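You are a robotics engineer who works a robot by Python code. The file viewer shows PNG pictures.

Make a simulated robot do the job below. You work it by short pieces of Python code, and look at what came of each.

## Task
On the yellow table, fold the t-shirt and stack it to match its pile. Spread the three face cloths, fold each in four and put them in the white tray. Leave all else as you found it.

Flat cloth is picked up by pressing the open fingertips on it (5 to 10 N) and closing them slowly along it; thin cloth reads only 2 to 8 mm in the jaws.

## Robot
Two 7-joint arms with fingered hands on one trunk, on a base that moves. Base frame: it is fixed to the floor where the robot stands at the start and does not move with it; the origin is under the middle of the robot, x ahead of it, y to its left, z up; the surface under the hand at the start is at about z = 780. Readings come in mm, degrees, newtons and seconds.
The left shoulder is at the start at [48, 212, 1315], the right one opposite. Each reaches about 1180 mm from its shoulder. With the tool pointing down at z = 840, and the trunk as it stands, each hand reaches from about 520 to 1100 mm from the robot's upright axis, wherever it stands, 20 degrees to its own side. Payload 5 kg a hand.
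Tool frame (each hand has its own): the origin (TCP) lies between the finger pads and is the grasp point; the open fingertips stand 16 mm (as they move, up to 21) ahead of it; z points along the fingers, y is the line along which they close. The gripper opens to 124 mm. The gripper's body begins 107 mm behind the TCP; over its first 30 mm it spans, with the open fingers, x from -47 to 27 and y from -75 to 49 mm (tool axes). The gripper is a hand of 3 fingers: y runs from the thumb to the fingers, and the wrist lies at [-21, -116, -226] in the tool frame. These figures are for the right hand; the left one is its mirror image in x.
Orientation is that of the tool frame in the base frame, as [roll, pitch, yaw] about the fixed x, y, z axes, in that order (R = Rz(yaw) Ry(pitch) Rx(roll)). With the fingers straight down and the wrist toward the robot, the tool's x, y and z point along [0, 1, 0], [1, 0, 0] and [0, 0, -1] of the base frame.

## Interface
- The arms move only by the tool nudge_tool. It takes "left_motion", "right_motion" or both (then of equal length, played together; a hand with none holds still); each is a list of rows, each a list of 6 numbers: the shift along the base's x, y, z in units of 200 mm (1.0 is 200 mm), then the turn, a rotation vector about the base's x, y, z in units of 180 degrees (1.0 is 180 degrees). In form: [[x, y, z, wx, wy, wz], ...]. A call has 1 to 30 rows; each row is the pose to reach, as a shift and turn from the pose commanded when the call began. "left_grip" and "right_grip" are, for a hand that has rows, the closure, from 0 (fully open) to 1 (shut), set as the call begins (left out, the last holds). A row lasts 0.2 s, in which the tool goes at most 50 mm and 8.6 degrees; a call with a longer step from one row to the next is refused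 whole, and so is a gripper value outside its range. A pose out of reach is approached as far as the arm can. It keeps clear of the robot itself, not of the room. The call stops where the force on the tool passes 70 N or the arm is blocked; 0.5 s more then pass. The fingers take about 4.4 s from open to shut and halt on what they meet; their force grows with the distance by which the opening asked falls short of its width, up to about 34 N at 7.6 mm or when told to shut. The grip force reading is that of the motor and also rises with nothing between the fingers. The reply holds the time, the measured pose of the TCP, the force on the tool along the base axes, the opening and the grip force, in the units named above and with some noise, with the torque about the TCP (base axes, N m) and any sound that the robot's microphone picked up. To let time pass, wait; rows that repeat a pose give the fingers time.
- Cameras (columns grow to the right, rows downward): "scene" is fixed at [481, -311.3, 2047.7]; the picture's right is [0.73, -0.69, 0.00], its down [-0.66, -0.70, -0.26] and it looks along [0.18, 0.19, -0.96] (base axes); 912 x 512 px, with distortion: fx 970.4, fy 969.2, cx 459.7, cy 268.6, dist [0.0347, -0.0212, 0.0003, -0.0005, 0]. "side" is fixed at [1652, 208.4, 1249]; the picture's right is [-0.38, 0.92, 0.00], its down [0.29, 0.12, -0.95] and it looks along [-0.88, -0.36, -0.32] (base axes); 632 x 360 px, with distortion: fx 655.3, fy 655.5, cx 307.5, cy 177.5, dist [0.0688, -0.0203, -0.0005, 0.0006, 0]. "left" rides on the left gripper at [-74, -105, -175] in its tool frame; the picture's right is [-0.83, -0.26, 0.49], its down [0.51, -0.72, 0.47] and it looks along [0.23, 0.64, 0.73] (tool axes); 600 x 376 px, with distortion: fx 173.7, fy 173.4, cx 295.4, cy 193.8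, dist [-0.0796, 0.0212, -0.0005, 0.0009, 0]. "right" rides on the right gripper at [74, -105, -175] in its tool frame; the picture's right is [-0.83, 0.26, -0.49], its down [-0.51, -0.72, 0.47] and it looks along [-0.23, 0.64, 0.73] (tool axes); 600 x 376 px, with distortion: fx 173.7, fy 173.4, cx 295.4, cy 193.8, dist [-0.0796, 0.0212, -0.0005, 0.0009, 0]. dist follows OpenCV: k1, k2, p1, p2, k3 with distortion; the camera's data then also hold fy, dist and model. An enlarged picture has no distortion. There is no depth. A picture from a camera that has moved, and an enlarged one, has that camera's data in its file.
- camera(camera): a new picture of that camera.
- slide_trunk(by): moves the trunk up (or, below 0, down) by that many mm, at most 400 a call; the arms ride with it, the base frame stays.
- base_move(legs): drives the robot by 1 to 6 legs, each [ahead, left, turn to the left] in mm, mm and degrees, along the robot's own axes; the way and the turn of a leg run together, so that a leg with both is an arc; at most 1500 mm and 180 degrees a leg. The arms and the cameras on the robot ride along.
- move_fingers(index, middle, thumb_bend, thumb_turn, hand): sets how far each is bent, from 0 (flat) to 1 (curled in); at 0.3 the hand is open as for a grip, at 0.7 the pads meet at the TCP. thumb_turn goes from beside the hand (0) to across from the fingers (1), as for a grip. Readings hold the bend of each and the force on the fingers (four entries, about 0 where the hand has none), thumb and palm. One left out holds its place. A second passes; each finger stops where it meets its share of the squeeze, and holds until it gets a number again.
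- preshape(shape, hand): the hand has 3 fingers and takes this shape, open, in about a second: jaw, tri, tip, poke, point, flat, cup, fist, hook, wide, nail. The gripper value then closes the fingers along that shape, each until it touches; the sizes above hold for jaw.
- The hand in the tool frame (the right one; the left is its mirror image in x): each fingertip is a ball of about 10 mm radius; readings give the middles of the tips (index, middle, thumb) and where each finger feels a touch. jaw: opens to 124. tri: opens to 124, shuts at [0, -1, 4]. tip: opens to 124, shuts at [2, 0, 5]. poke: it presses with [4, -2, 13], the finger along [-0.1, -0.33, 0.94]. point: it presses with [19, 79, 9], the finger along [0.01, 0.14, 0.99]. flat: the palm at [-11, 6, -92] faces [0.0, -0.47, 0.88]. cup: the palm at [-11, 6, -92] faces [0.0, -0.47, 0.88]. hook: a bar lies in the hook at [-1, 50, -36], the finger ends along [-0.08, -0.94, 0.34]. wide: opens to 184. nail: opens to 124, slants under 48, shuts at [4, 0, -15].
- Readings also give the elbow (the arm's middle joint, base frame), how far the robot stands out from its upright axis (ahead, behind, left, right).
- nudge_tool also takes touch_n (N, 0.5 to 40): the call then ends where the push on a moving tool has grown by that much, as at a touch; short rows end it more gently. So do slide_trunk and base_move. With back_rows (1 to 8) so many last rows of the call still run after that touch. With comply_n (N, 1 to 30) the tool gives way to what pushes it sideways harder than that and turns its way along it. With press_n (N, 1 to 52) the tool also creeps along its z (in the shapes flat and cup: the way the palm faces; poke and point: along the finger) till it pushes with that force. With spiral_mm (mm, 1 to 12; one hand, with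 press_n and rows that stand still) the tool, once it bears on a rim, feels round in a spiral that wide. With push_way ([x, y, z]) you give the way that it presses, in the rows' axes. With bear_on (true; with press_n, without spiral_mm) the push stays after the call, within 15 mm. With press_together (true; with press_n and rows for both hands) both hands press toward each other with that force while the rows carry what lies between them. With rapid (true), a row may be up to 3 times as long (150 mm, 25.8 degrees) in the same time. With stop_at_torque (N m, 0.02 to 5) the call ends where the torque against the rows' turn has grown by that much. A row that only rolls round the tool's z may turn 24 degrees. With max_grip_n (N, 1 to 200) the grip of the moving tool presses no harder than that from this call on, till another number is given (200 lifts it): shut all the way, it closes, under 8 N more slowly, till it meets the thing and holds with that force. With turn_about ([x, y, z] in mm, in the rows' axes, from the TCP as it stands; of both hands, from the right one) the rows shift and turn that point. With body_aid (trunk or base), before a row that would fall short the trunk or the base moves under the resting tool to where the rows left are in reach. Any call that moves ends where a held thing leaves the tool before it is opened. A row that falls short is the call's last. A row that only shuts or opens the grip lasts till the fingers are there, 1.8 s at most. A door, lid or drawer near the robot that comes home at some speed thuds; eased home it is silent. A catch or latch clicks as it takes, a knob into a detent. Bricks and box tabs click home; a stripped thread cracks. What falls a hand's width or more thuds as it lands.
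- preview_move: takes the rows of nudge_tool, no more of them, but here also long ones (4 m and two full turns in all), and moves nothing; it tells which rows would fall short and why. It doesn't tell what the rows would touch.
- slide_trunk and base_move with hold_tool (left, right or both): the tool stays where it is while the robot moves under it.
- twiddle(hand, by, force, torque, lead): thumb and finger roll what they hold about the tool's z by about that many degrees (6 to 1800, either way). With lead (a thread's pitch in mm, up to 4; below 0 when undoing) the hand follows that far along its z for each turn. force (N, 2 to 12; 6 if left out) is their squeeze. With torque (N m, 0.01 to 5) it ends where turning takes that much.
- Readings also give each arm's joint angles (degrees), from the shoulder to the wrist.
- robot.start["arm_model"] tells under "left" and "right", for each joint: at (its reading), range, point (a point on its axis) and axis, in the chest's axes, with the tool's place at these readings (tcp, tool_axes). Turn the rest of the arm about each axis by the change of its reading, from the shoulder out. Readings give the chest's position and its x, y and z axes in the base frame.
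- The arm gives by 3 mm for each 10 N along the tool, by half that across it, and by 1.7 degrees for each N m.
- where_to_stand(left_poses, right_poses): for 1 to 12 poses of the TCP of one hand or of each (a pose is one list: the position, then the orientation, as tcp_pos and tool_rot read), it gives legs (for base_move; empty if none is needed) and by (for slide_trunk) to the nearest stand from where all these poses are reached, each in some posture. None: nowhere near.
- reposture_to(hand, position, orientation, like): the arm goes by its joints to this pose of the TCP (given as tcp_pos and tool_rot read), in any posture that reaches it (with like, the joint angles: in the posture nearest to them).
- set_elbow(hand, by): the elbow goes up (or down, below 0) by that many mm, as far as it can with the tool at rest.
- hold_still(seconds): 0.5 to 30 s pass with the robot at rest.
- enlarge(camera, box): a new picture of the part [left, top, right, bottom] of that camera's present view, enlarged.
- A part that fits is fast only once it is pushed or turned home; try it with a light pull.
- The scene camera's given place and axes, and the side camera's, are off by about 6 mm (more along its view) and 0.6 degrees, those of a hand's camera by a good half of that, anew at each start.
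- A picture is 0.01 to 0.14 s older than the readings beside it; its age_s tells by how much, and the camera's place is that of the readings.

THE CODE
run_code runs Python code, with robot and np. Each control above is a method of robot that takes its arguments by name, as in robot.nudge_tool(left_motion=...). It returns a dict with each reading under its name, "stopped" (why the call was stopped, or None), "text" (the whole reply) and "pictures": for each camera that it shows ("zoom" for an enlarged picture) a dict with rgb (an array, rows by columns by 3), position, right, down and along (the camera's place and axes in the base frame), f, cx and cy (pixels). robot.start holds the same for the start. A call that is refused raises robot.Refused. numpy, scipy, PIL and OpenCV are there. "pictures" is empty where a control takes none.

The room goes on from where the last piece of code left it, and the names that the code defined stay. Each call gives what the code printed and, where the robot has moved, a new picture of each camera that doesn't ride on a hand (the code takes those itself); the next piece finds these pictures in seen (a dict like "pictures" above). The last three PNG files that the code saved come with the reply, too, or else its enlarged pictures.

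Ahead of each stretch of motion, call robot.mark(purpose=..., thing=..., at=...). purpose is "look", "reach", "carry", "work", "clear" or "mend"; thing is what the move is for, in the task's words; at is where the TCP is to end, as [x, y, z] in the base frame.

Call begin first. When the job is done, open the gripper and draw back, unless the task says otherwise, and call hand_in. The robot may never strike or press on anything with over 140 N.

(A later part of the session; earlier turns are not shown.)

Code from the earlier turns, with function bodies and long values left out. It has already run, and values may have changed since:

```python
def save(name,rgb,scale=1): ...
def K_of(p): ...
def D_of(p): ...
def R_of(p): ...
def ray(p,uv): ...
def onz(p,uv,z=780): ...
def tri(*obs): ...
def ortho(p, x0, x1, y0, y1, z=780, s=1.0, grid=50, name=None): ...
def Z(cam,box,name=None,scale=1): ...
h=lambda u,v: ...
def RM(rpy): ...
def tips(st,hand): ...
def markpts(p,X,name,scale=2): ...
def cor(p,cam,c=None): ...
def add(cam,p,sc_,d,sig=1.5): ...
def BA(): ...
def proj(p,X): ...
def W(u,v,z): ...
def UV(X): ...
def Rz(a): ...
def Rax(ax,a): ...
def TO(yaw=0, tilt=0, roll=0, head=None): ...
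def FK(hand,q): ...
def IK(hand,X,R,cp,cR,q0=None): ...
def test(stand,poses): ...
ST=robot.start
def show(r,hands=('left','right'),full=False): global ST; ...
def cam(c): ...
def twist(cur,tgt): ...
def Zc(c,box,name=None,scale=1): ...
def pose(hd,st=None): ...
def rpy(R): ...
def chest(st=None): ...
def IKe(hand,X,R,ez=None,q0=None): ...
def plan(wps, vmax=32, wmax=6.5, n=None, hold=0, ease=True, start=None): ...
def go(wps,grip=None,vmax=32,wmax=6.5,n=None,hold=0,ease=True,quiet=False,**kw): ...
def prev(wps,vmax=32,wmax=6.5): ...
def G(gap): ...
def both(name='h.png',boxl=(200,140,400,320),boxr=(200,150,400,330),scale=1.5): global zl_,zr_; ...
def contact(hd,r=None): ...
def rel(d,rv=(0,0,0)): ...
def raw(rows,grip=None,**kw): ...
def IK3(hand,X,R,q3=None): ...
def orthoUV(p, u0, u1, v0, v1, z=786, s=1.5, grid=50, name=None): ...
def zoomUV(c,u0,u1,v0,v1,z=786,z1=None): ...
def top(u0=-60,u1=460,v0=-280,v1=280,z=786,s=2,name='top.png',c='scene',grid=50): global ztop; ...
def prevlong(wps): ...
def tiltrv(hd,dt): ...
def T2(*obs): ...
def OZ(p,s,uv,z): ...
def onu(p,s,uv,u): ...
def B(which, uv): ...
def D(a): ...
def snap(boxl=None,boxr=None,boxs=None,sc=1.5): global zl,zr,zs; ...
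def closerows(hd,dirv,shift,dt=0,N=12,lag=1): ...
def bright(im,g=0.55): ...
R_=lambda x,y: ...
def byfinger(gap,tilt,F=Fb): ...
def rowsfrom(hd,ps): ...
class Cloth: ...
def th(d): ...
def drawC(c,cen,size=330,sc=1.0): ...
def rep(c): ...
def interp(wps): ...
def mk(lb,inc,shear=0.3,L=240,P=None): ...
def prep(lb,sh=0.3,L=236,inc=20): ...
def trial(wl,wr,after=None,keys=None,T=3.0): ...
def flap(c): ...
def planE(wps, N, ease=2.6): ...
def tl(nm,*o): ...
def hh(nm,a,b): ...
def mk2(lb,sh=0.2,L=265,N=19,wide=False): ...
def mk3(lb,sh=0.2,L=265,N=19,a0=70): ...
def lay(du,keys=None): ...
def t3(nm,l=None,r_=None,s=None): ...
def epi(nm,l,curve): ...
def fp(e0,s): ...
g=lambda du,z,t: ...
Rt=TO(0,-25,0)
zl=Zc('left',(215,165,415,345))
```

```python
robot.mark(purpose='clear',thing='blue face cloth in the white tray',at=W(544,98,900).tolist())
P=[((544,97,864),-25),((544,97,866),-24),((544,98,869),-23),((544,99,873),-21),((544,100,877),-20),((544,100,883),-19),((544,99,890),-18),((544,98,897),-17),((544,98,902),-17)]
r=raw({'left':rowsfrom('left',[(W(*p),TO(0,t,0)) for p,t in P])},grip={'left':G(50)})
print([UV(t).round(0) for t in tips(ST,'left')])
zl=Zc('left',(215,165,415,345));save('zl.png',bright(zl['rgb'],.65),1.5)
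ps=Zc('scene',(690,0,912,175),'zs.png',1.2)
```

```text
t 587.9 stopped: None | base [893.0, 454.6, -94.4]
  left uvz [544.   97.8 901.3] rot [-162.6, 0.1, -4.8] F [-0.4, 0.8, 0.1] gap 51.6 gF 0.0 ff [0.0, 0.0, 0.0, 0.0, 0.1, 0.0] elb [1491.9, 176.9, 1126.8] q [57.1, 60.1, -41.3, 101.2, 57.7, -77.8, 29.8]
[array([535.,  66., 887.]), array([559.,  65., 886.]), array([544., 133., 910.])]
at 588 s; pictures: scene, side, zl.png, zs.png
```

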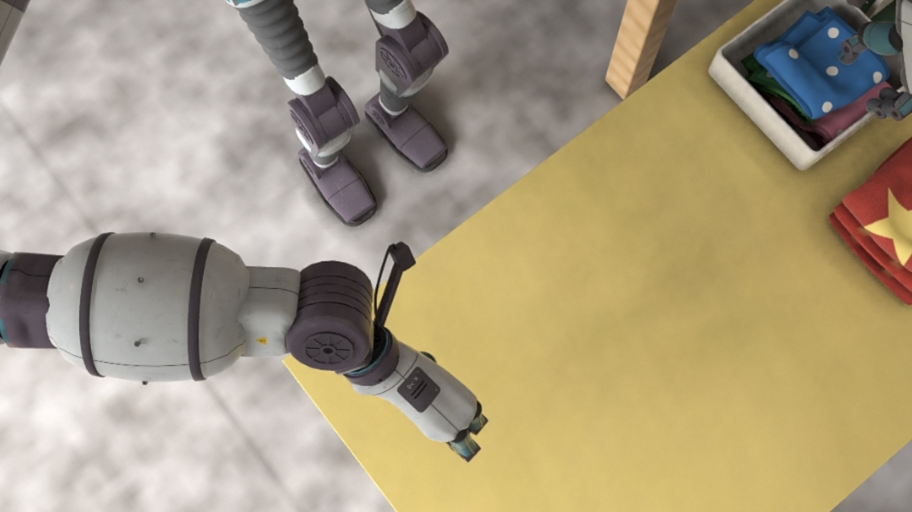

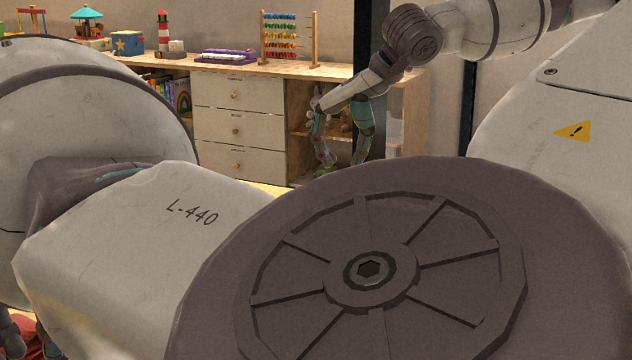

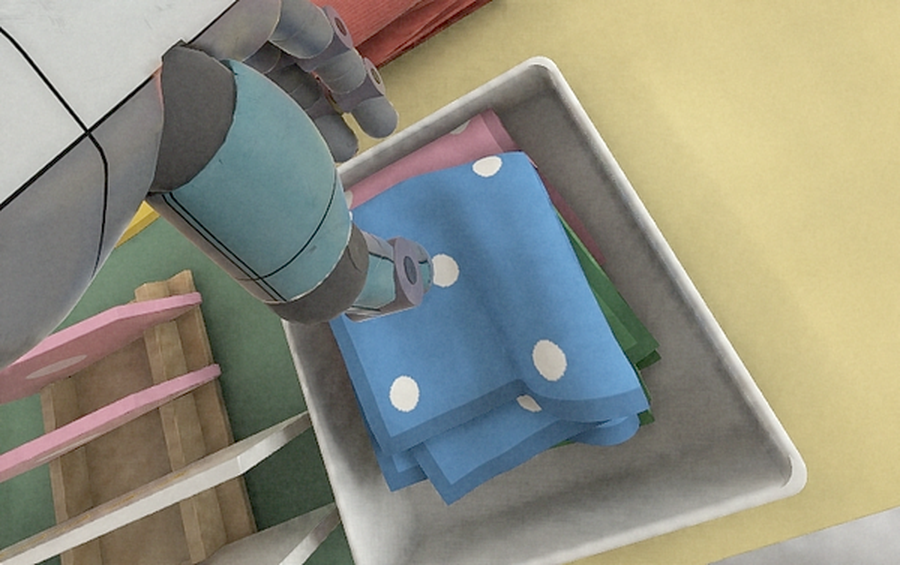

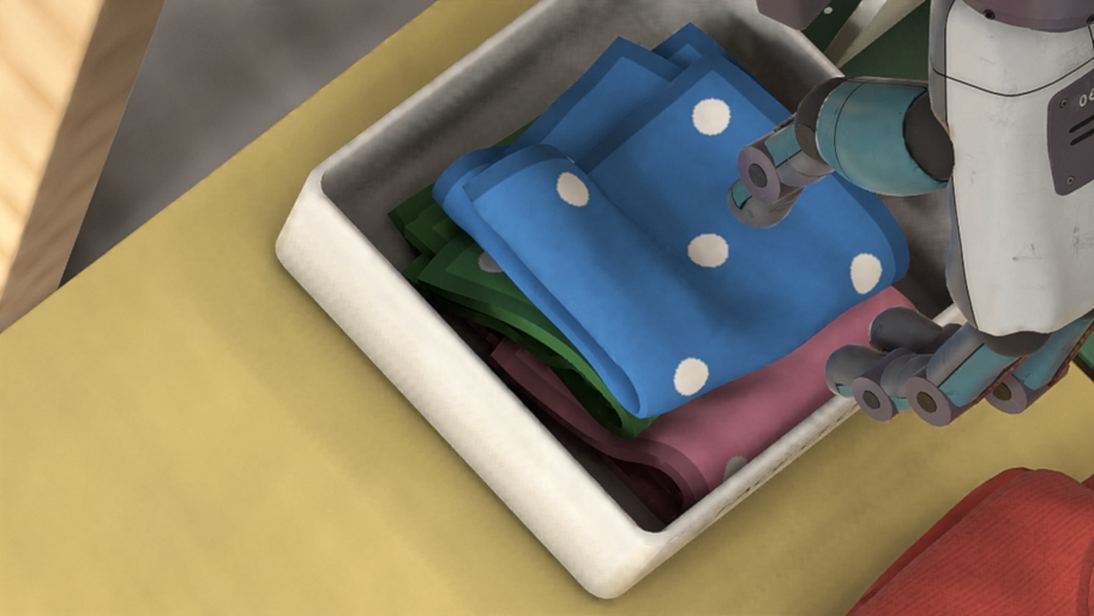

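```python
for nm,a,b in (('top',(720,57),(388,452)),('2nd',(620,37),(450,503)),('3rd',(692,22),(392,490)),('dot far corner',(712,116),(404,393)),('dot mid',(708,250),(445,270)),('dot bump',(573,188),(549,360)),('dot spine',(691,376),(487,166)),('loop end',(463,185),(646,408))):
    print(nm,T2((ps,1.2,a),(zl,1.5,b)))
zl2=Zc('left',(275,250,375,345));save('zl.png',bright(zl2['rgb'],.6),1.5)
ps2=Zc('scene',(735,0,865,85));save('zs.png',bright(ps2['rgb'],.75),1.2)
```

```text
top (array([598., 194., 874.]), [1.3, 1.3])
2nd (array([596., 229., 841.]), [0.4, 0.4])
3rd (array([618., 215., 848.]), [0.4, 0.4])
dot far corner (array([590., 179., 856.]), [0.2, 0.2])
dot mid (array([545., 139., 861.]), [0.1, 0.1])
dot bump (array([518., 188., 870.]), [0.3, 0.3])
dot spine (array([504., 106., 860.]), [0.2, 0.2])
loop end (array([495., 218., 856.]), [0.2, 0.2])
at 588 s; pictures: zl.png, zs.png
```

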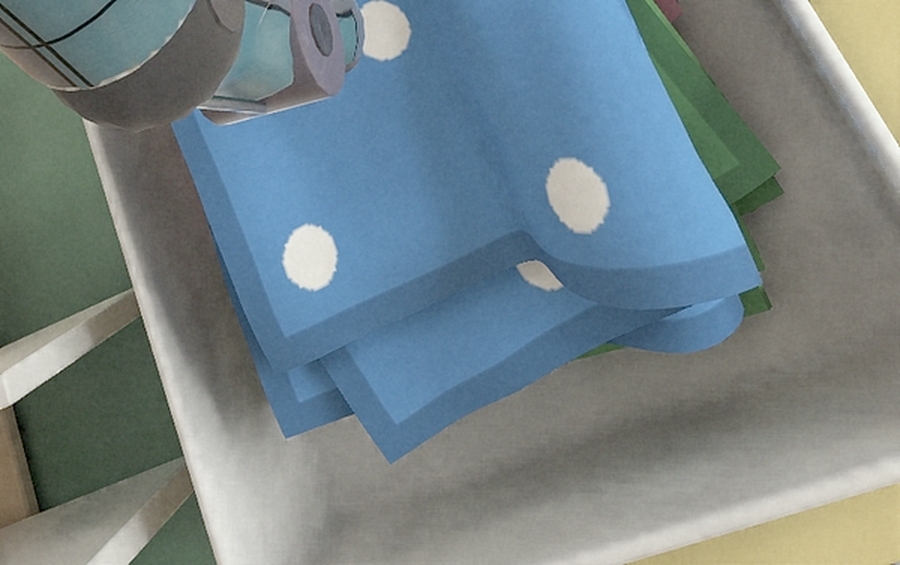

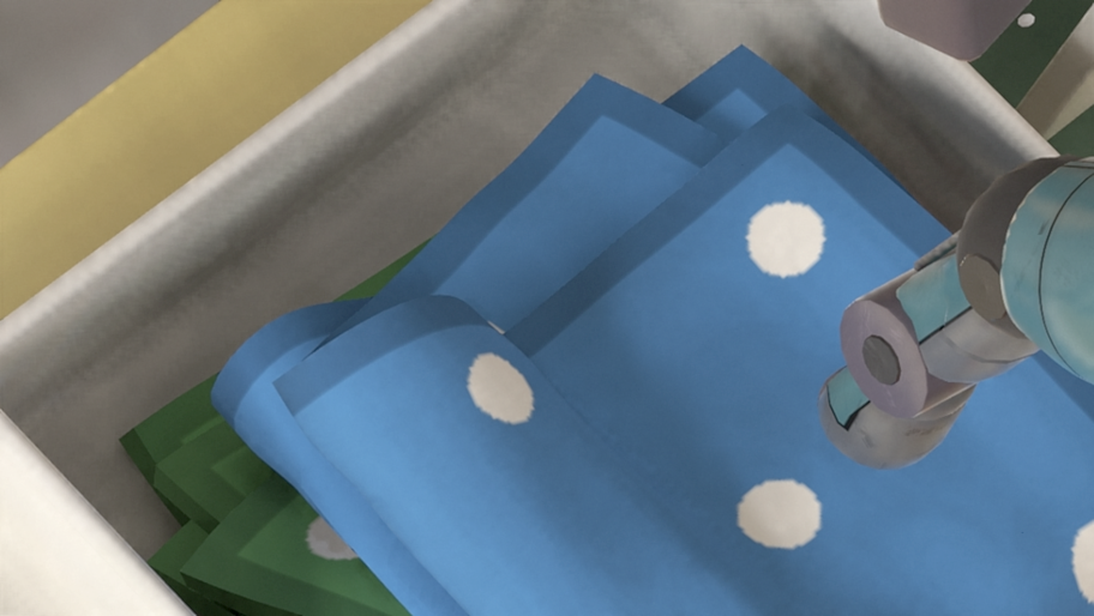

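```python
robot.mark(purpose='clear',thing='the white tray with the three folded cloths',at=W(585,335,965).tolist())
wp={'left':[(W(552,140,950),TO(0,-8,0)),(W(570,240,970),TO(0,8,0)),(W(585,335,965),TO(0,22,0))],
    'right':[(W(-146,125,925),TO(9,0,0)),(W(-146,165,950),TO(7,2,0)),(W(-146,205,965),TO(5,4,0))]}
IK3('left',*wp['left'][-1],-40)
rows=plan(wp,28,6);print(len(rows['left']))
r=robot.preview_move(left_motion=rows['left'],right_motion=rows['right']);print(r['text'])
```

```text
left  err 0.0 q [ -4. 126. -42. 142. -45. -55. 152.] elbow [ 749.  595. 1545.] bulge [ 666.  555. 1305.] wrist [ 606.  527. 1131.]
12
every row is in reach
left fingertips at the last pose, as now bent (base frame): [[1298.0, -49.0, 974.0], [1322.0, -51.0, 974.0], [1312.0, 16.0, 949.0]]
right fingertips at the last pose, as now bent (base frame): [[578.0, -108.0, 962.0], [554.0, -108.0, 962.0], [570.0, -56.0, 960.0]]
at 588 s; pictures: scene, side
```

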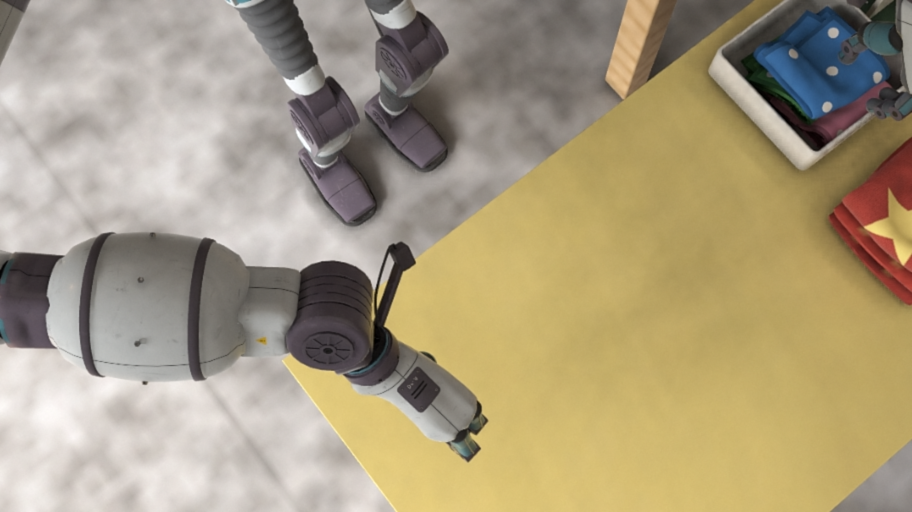

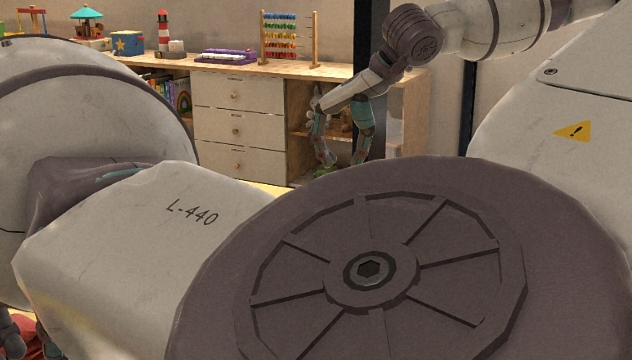

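```python
robot.mark(purpose='clear',thing='the white tray with the three folded cloths',at=W(540,250,1020).tolist())
wp={'left':[(W(544,115,950),TO(0,-14,0)),(W(542,180,1000),TO(0,-11,0)),(W(540,250,1020),TO(0,-8,0))],
    'right':[(W(-146,122,925),TO(9,0,0)),(W(-146,160,955),TO(7,1,0)),(W(-146,200,970),TO(5,2,0))]}
r=go(wp,grip={'left':0,'right':0},vmax=24,n=14)
zl=zoomUV('left',450,660,55,275,790,875);save('zl.png',bright(zl['rgb'],.65),1.6)
ps=Zc('scene',(690,0,912,320),'zs.png',1.4)
zp=zoomUV('left',410,660,-180,20,785,865);save('zp.png',bright(zp['rgb'],.7),1.6)
```

```text
t 591.2 stopped: None | base [893.0, 454.6, -94.4]
  left uvz [ 540.2  250.8 1020.1] rot [-172.2, -0.1, -4.8] F [-0.2, 0.7, 0.1] gap 123.2 gF 0.0 ff [0.1, 0.1, 0.1, 0.0, 0.0, 0.0] elb [1579.1, 314.0, 1308.0] q [44.6, 89.8, -33.3, 131.6, 63.2, -63.2, 47.7]
  right uvz [-145.7  199.3  969.8] rot [177.9, 0.2, 0.4] F [-0.4, 0.2, 0.2] gap 116.8 gF 0.0 ff [0.0, 0.0, 0.1, 0.0, 0.0, 0.1] elb [218.0, 327.0, 1236.0] q [72.8, 75.9, -69.1, 134.3, 39.6, -63.8, 62.0]
at 592 s; pictures: scene, side, zl.png, zs.png, zp.png
```

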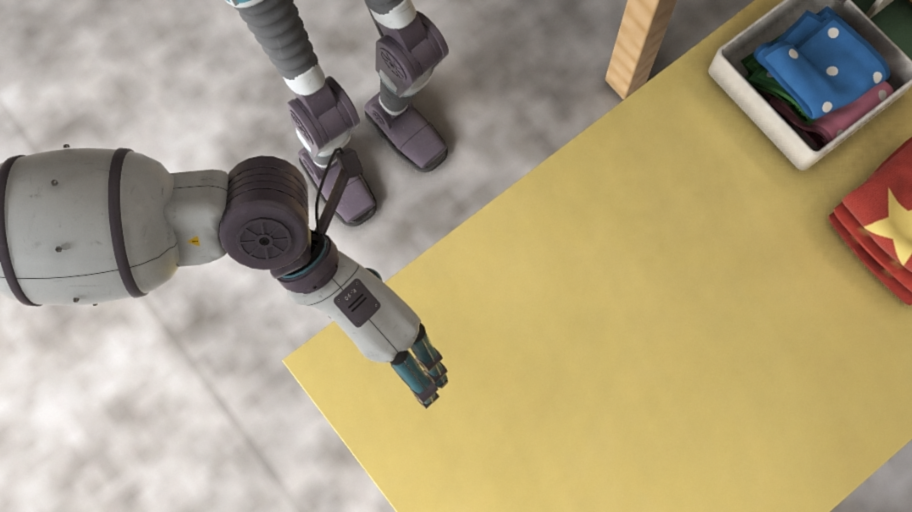

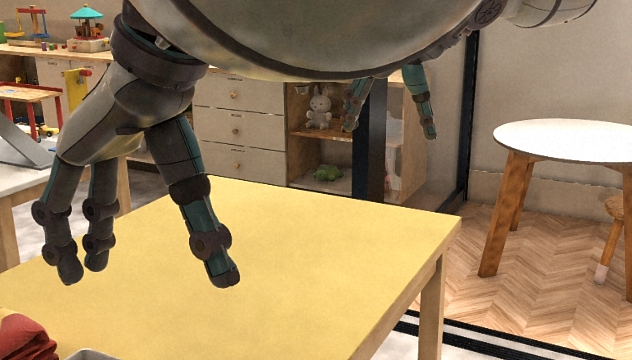

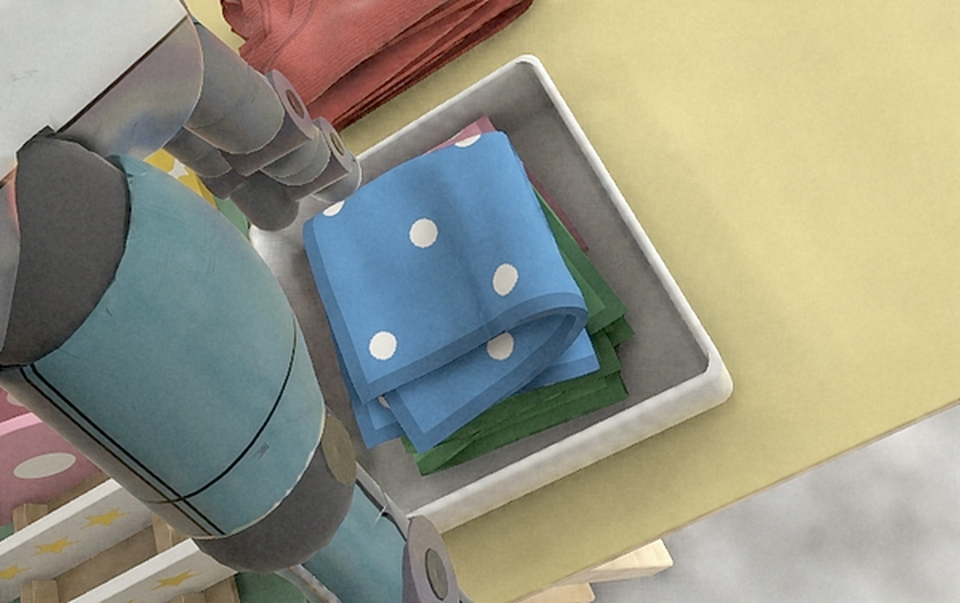

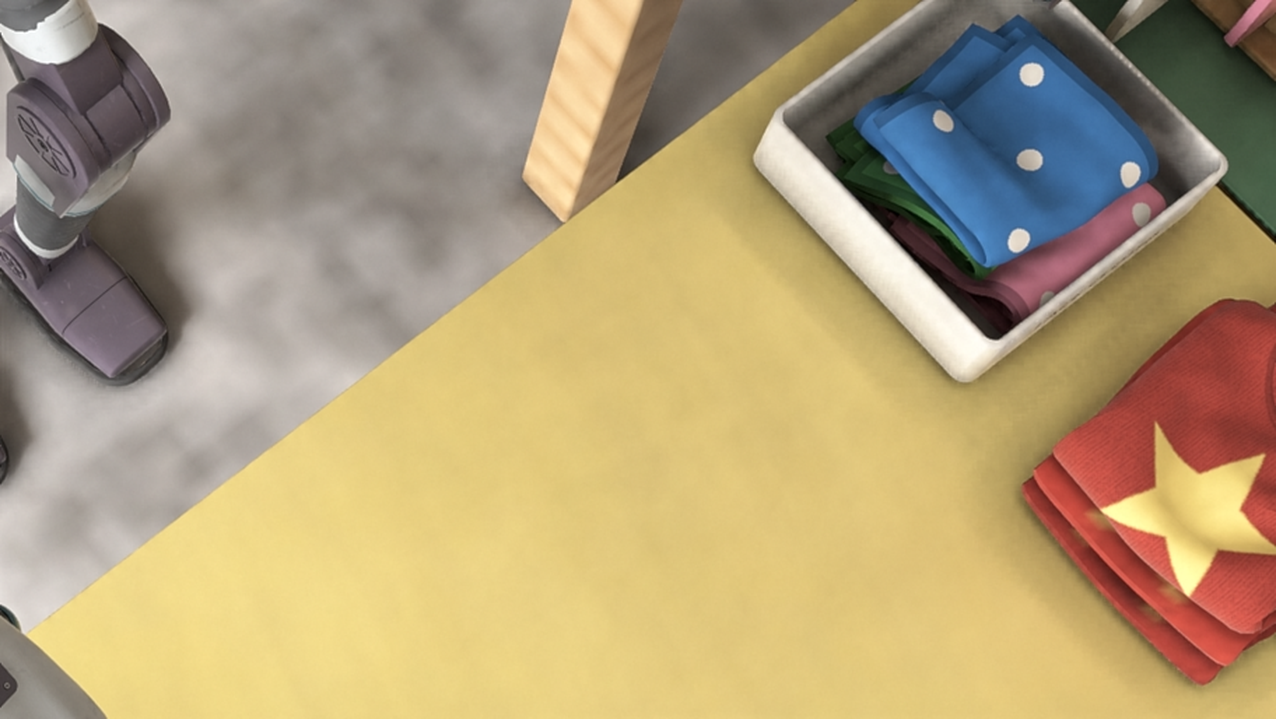

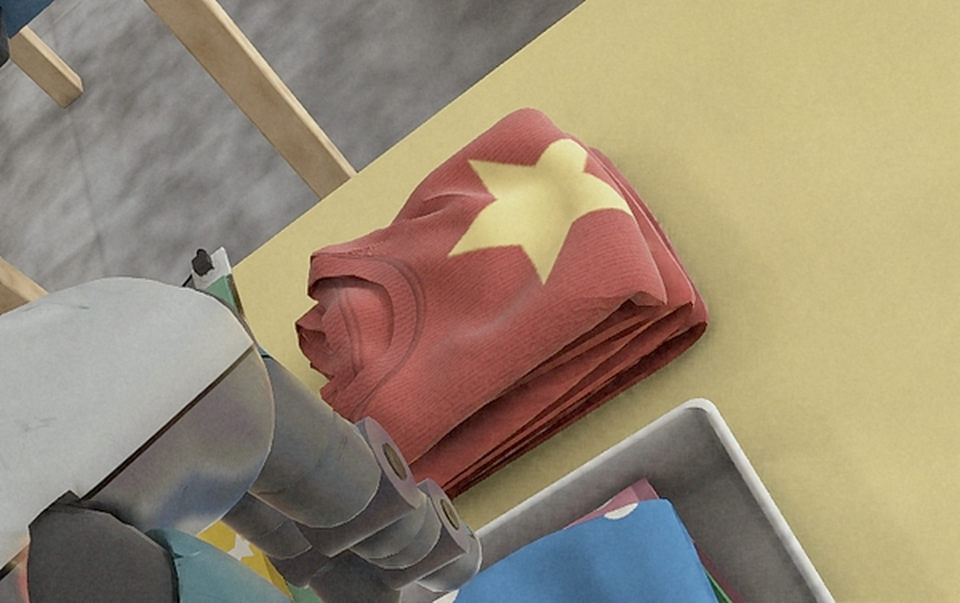

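```python
zl=zoomUV('left',490,630,190,245,820,865);save('zl.png',bright(zl['rgb'],.55),1.8)
ps=Zc('scene',(730,30,850,150));save('zs.png',bright(ps['rgb'],.55),1.3)
```

```text
at 595 s; pictures: zl.png, zs.png
```

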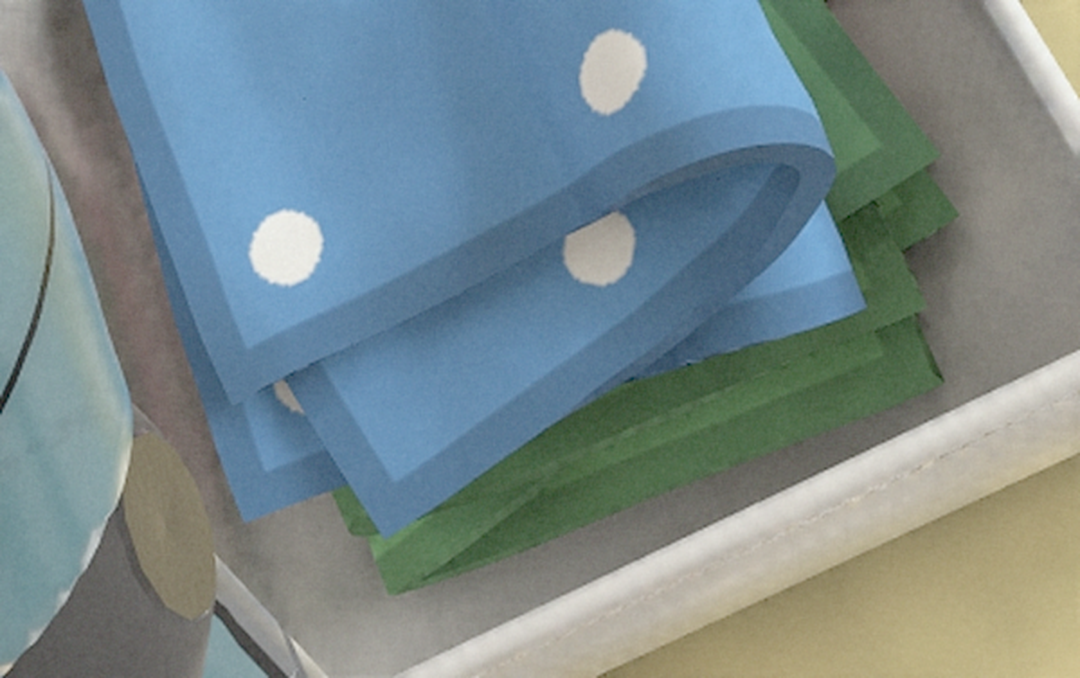

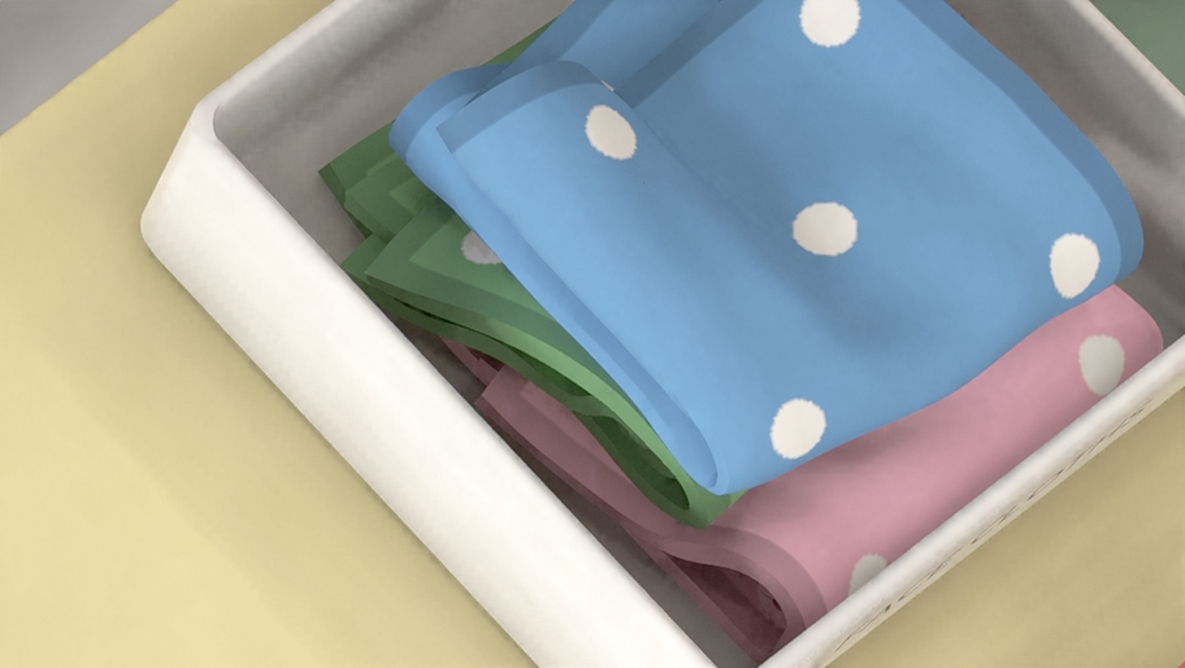

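Request:
hand_in()

```text
Handed in.
```

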